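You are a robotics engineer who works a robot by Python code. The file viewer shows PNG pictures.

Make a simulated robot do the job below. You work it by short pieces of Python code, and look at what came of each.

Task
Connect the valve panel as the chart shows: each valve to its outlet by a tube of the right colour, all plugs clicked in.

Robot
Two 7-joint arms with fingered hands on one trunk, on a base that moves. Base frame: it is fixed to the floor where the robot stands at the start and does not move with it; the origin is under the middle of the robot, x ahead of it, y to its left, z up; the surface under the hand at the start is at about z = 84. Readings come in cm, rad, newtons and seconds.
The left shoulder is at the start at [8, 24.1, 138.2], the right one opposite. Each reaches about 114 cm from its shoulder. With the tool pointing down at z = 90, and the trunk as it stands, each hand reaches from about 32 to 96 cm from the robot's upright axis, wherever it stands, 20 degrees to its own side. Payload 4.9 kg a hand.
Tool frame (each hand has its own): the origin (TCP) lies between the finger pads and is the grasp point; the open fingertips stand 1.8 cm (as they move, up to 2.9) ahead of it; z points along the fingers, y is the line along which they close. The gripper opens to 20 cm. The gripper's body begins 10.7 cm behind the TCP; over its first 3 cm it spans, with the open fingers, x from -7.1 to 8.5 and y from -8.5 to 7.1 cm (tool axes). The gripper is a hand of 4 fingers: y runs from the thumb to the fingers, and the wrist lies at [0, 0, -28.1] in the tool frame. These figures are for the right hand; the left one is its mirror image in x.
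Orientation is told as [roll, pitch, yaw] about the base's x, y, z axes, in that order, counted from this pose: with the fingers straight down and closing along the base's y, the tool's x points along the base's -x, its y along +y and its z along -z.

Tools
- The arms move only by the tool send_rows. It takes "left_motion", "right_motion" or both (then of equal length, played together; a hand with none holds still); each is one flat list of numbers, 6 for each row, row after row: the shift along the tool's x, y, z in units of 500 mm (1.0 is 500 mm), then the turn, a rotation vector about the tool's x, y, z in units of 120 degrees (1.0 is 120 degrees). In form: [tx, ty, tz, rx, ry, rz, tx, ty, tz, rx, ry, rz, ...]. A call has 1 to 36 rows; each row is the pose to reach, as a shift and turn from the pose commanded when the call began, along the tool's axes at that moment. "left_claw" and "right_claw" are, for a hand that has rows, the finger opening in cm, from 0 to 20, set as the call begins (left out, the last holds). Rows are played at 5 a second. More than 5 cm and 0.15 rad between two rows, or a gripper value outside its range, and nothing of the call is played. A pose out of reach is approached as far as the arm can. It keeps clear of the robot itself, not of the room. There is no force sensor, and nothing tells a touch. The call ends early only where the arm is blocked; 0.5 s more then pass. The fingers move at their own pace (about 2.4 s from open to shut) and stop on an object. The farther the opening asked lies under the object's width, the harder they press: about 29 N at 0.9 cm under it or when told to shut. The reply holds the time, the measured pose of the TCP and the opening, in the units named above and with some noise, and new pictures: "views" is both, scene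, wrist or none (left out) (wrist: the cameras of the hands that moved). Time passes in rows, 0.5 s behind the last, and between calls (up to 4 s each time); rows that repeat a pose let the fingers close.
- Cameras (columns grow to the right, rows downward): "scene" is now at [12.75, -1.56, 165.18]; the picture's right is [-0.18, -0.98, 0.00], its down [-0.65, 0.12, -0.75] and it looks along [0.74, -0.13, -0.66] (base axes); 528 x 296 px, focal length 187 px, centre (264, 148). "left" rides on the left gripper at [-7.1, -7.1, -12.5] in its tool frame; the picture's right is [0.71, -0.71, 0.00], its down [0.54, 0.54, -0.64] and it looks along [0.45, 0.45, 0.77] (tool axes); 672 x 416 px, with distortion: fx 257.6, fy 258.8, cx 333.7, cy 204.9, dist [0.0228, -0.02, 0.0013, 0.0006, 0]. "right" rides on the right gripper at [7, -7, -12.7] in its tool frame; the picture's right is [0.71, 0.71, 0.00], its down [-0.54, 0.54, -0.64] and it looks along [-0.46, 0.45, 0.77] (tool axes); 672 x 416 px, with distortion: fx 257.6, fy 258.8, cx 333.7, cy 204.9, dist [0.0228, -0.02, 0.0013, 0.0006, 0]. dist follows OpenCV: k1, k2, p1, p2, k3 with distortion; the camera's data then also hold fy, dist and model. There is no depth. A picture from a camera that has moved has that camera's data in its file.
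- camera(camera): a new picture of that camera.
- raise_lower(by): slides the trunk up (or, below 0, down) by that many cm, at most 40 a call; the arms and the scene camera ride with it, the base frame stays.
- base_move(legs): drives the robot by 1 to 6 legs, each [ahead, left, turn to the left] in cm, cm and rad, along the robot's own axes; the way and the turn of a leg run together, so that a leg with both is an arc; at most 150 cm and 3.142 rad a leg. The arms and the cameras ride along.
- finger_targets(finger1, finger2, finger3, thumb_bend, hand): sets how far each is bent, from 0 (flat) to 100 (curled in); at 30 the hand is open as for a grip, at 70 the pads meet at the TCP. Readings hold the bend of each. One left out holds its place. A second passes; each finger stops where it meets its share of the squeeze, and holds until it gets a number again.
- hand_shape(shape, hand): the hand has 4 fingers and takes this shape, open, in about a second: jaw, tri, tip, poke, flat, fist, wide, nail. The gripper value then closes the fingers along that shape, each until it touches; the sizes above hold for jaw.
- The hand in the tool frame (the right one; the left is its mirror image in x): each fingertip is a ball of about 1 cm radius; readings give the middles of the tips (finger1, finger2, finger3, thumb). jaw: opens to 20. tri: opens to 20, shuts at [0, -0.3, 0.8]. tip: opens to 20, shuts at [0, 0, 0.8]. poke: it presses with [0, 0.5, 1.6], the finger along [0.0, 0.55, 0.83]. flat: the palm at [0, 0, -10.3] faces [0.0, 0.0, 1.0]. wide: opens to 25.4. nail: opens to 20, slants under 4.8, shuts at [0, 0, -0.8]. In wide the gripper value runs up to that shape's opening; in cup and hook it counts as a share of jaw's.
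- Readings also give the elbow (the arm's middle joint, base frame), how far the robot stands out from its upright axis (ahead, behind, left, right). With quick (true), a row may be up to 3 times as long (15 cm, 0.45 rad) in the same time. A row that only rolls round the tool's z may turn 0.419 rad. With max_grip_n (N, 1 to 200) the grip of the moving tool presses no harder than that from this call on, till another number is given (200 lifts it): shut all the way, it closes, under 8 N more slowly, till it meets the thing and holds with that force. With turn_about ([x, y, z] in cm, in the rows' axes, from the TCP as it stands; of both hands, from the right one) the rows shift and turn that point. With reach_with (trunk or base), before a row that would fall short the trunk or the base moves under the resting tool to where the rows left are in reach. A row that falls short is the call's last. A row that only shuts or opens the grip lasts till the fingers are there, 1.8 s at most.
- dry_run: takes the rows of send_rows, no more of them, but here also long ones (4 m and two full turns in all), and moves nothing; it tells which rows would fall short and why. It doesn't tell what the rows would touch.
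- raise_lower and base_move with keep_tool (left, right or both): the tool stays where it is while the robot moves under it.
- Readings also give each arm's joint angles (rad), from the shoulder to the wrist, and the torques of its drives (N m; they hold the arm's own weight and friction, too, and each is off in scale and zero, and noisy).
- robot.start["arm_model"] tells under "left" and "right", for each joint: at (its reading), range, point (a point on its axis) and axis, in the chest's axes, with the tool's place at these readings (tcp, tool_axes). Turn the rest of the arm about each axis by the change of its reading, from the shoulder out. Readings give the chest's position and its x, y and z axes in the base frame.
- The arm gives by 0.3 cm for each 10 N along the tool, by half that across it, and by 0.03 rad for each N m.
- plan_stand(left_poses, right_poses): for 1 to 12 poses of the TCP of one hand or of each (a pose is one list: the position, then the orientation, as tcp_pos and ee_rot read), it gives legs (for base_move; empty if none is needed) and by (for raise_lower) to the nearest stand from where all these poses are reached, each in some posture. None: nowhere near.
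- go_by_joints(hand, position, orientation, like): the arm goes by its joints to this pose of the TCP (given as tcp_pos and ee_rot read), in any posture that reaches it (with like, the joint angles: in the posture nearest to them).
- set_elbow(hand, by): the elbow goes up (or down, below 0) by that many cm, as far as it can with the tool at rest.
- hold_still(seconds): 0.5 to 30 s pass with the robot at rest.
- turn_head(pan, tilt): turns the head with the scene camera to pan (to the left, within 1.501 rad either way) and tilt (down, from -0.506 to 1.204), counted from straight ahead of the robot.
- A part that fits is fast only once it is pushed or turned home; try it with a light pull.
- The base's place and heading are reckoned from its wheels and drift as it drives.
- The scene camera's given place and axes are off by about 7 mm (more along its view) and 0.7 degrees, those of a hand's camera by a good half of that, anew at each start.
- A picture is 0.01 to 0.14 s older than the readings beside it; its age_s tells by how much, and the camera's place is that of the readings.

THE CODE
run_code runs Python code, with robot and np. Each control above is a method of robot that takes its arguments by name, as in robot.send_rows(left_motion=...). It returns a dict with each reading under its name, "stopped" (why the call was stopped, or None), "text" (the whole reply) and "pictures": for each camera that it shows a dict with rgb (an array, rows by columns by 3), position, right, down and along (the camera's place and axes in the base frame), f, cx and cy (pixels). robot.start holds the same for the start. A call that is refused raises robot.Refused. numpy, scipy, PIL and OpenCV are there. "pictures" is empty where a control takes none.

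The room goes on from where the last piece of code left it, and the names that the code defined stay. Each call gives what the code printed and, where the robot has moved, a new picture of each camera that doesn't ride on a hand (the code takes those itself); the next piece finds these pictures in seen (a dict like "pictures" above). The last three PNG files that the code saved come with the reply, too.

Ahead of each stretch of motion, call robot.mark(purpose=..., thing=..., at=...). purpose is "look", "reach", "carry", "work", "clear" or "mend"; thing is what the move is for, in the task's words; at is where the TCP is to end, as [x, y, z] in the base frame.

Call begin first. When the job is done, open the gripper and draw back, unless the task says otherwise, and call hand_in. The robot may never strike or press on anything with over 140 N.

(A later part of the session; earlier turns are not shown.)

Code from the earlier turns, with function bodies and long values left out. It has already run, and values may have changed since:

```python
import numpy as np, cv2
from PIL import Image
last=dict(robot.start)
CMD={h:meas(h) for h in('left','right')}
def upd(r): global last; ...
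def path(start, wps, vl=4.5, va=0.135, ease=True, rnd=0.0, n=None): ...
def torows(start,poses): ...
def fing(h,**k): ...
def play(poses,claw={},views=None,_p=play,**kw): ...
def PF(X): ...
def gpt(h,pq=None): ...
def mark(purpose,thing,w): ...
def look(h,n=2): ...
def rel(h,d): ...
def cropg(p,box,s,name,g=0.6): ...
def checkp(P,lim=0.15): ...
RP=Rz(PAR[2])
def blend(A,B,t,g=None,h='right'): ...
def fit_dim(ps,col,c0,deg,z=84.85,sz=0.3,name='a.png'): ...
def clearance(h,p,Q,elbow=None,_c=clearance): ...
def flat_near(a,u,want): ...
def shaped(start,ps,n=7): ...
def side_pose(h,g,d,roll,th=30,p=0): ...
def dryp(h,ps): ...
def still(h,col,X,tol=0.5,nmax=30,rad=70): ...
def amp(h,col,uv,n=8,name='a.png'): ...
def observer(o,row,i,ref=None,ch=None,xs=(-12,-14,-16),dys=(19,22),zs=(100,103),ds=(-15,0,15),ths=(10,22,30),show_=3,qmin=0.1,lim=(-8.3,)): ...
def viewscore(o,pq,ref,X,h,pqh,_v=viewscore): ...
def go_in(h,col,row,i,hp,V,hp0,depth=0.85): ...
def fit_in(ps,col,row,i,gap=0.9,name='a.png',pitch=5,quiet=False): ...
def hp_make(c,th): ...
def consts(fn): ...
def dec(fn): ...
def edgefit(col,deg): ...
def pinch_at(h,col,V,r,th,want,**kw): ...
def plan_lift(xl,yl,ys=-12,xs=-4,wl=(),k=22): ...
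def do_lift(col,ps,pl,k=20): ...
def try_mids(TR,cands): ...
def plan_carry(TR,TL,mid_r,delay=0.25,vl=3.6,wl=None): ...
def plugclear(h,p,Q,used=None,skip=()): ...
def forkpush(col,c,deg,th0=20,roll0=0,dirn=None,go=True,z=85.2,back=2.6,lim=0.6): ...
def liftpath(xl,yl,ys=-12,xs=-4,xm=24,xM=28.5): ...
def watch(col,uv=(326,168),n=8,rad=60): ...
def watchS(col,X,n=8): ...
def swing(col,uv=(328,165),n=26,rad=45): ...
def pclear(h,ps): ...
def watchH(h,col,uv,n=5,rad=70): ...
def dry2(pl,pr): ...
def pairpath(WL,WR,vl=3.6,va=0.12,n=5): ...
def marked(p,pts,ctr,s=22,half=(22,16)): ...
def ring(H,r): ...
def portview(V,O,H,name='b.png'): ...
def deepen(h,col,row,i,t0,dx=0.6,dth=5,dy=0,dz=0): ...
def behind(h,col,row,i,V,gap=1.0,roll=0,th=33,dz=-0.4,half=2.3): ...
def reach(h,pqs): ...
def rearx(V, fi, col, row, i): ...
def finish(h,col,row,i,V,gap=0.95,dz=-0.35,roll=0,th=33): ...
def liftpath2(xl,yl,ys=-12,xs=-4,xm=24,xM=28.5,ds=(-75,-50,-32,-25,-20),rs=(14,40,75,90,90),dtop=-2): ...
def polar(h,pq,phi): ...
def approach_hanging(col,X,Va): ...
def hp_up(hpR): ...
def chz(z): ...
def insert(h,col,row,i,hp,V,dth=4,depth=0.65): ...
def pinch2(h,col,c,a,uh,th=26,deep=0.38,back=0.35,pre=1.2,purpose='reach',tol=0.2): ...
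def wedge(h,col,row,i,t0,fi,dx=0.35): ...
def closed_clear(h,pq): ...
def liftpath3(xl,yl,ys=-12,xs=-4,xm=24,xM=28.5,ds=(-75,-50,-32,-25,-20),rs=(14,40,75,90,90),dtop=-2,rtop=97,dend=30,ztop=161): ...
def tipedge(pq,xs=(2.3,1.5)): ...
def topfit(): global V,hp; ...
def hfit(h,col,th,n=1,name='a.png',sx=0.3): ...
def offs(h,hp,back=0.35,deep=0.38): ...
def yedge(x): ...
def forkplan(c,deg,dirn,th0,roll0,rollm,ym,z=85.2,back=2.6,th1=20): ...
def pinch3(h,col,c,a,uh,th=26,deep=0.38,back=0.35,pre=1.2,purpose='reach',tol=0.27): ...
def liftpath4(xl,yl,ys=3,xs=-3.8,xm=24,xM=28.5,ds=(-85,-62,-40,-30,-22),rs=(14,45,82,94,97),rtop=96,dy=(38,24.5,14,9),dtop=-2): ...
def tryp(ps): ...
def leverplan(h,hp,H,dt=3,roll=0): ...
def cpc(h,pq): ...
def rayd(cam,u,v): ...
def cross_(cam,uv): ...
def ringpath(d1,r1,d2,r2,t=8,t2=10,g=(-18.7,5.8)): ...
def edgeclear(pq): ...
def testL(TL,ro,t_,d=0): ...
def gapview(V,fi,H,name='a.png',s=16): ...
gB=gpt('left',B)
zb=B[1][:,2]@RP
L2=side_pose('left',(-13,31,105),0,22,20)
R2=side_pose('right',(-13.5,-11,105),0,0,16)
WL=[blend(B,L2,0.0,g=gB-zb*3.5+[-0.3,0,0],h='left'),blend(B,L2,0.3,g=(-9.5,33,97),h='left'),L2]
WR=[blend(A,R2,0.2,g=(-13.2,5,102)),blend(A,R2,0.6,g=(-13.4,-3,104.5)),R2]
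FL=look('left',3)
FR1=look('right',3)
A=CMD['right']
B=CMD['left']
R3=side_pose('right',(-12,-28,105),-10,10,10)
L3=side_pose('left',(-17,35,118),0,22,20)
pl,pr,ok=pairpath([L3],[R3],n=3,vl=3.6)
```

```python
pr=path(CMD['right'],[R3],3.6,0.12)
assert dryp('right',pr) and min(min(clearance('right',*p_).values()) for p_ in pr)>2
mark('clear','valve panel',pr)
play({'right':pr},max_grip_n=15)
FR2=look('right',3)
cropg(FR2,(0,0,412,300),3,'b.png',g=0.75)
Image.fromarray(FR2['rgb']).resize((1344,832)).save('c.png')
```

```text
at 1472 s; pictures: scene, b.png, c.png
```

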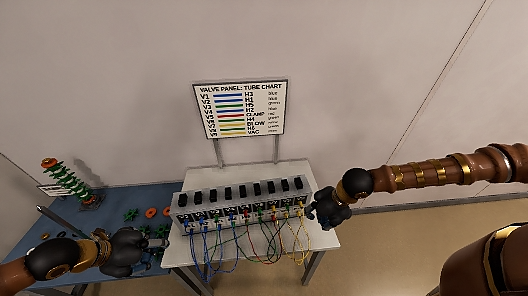

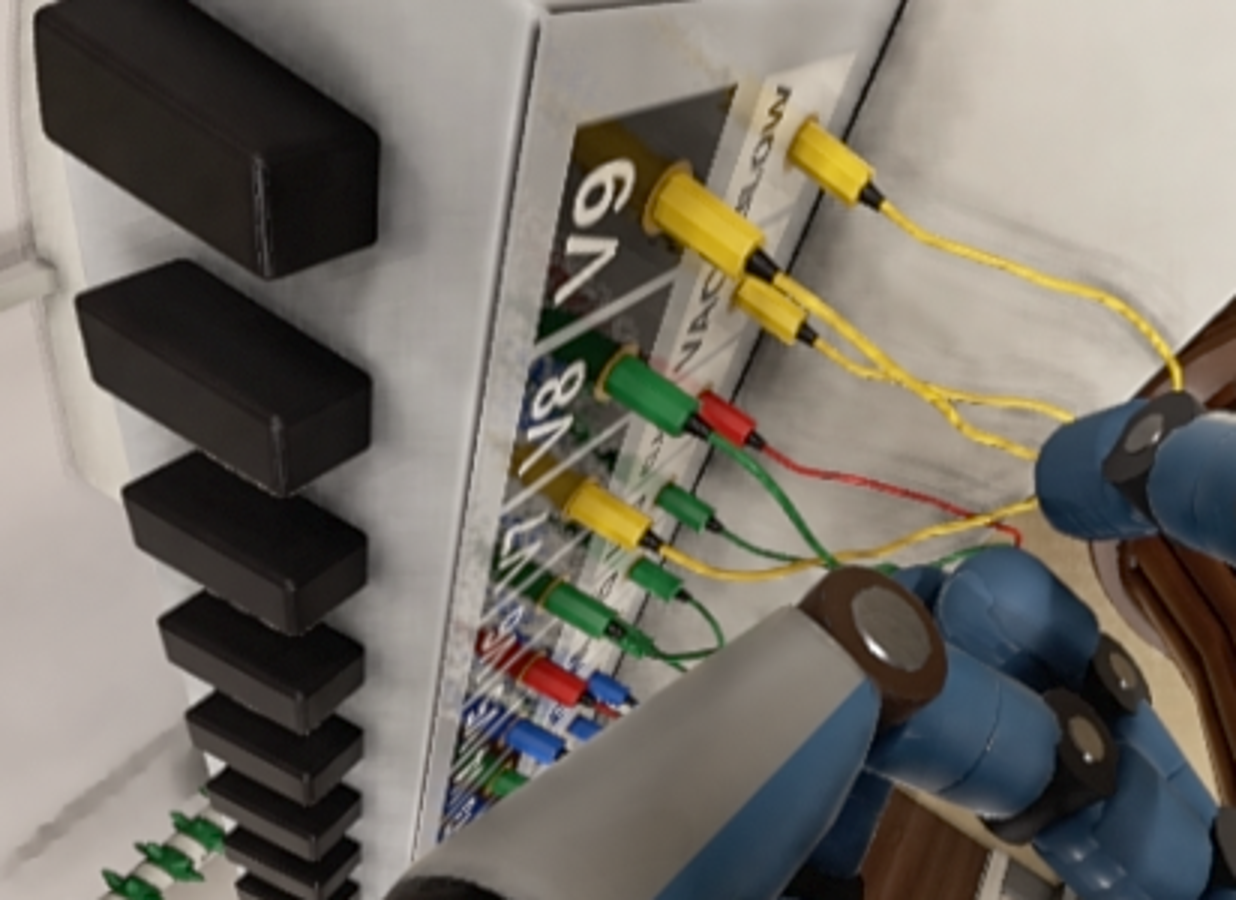

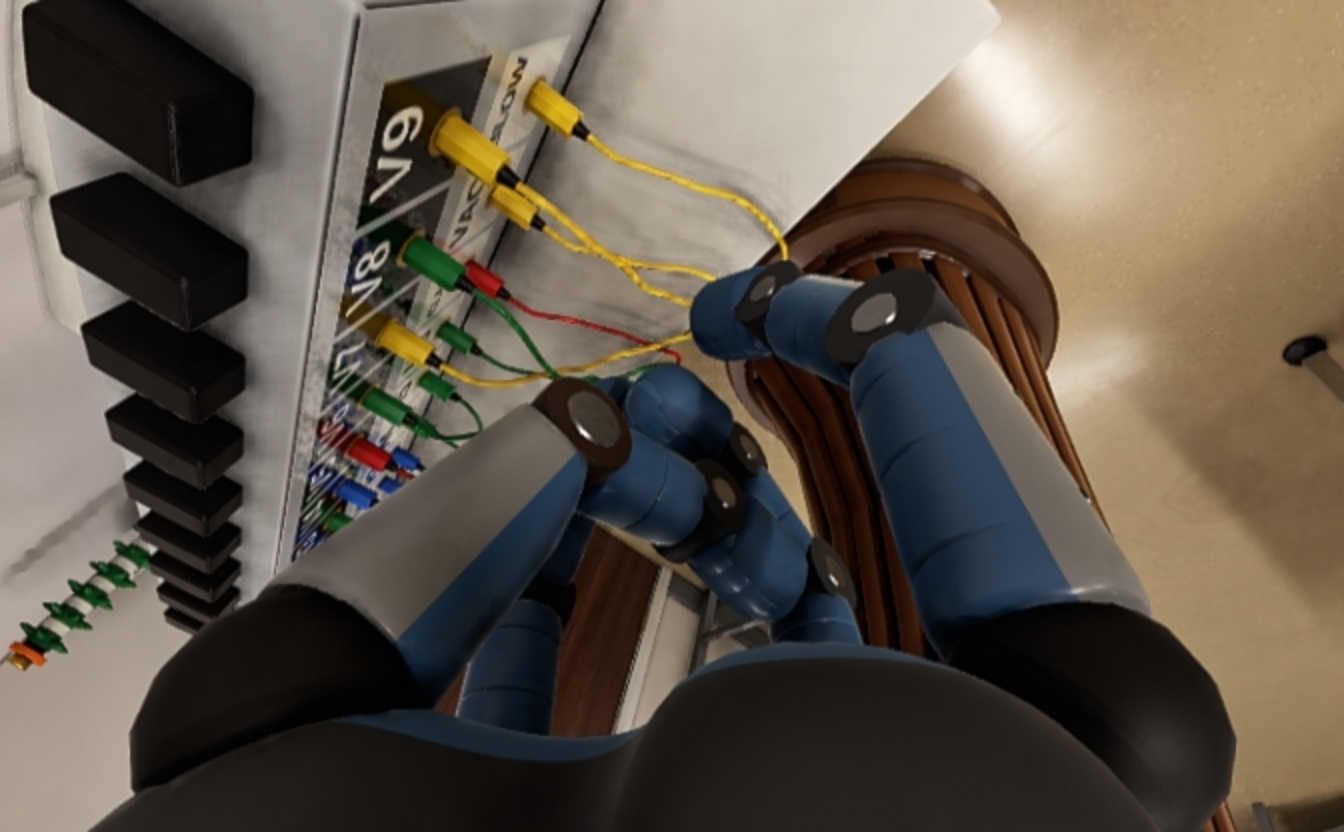

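```python
S1=seen['scene']
p=np.array(last['right_tcp_pos'])+[0,0,18]
robot.mark(purpose='clear',thing='valve panel',at=[float(x) for x in p])
upd(robot.raise_lower(by=18))
for h in ('left','right'):
    upd(robot.hand_shape(shape='jaw',hand=h)); print(h,last[h+'_opening'],last[h+'_fingertips'],PF(last[h+'_tcp_pos']).round(1))
S=robot.camera(camera='scene')['pictures']['scene']
cropg(S1,(160,180,340,290),7,'a.png',g=0.9)
cropg(S1,(185,72,300,145),9,'b.png',g=1.0)
Image.fromarray(S['rgb']).resize((1584,888),Image.LANCZOS).save('c.png')
```

```text
left 7.85 [[-4.92, -0.02, 0.83], [-0.12, 4.73, 0.8], [4.98, -0.01, 0.75], [-0.04, -4.9, 0.81]] [-13.3  31.4 123.8]
right 19.51 [[10.87, 0.01, 0.92], [-0.03, 10.44, 1.0], [-10.85, 0.03, 0.85], [0.04, -10.6, 0.97]] [-12.3 -28.  123.9]
at 1477 s; pictures: scene, a.png, b.png, c.png
```

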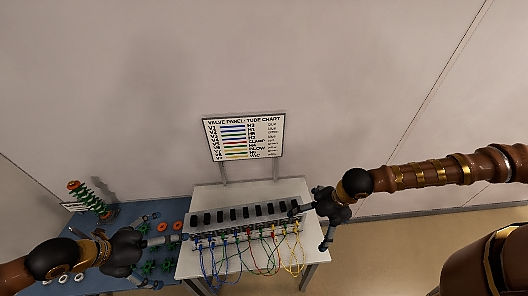

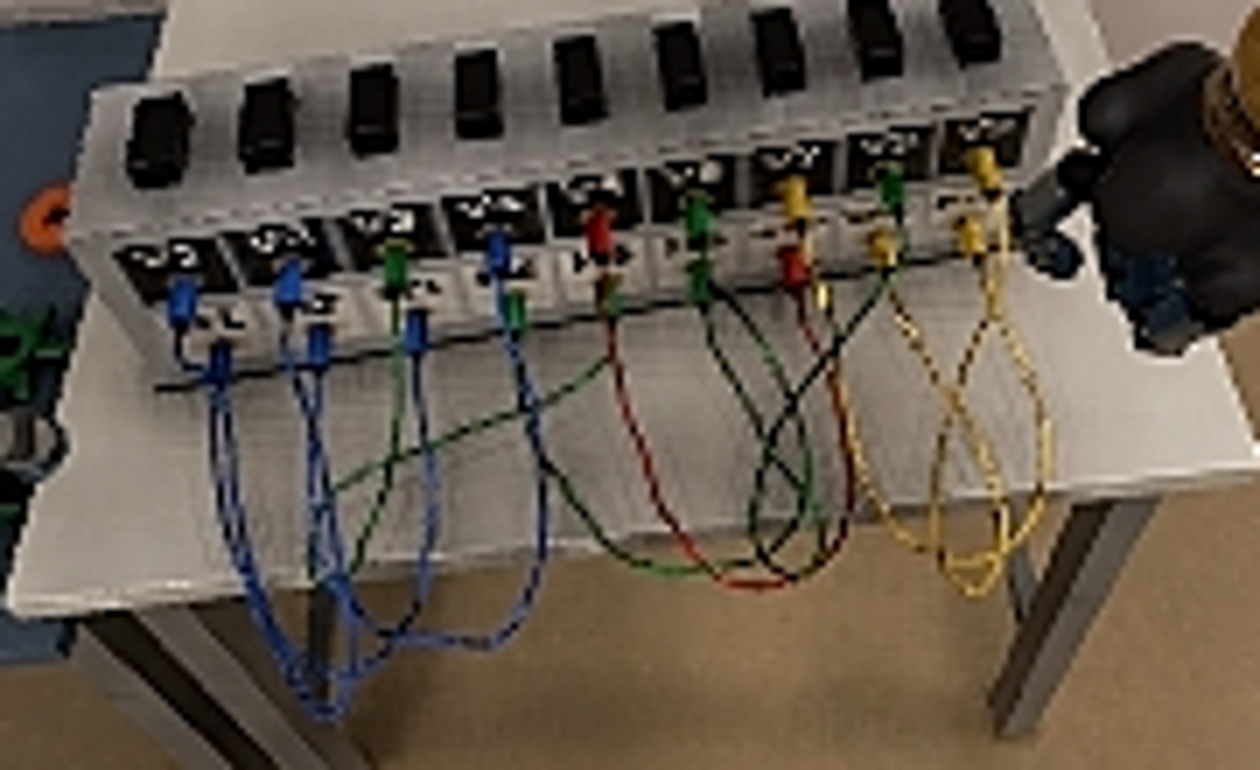

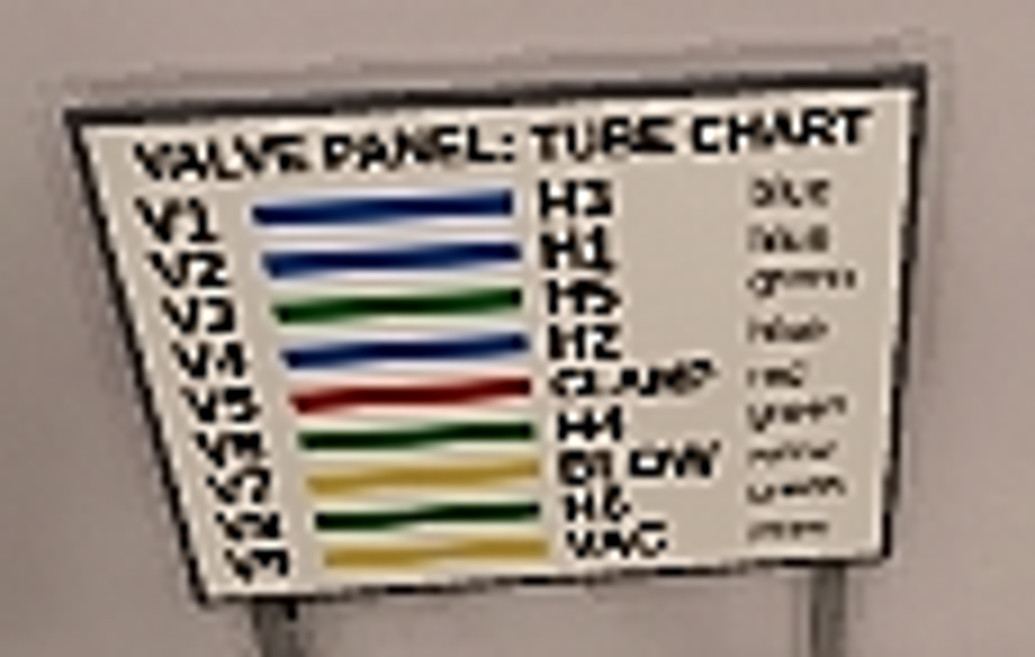

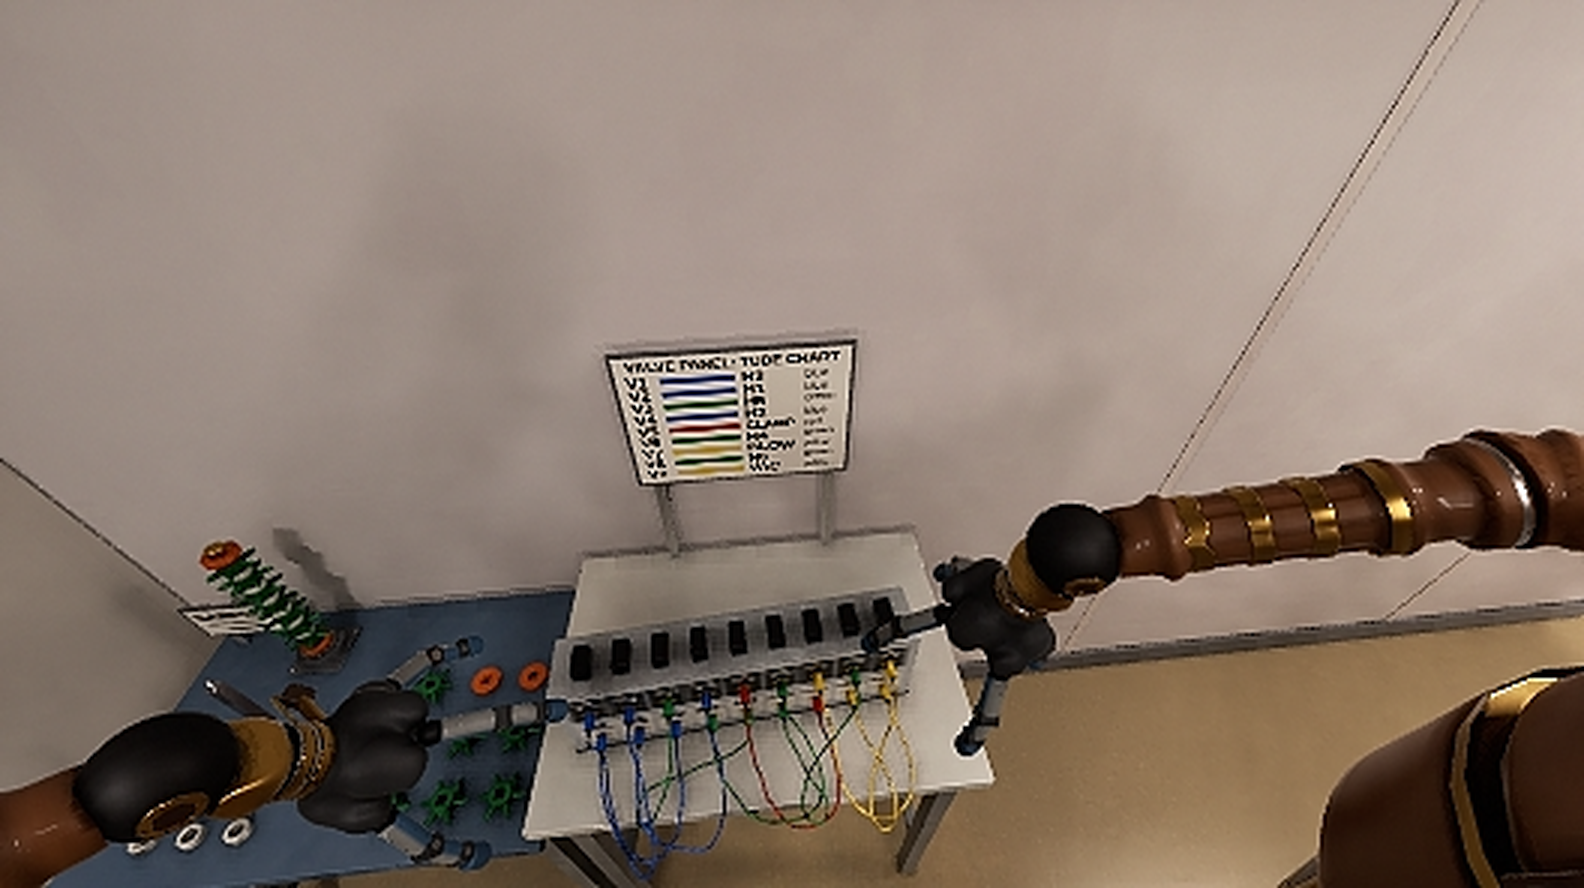

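Request:
hand_in()

```text
Handed in.
```

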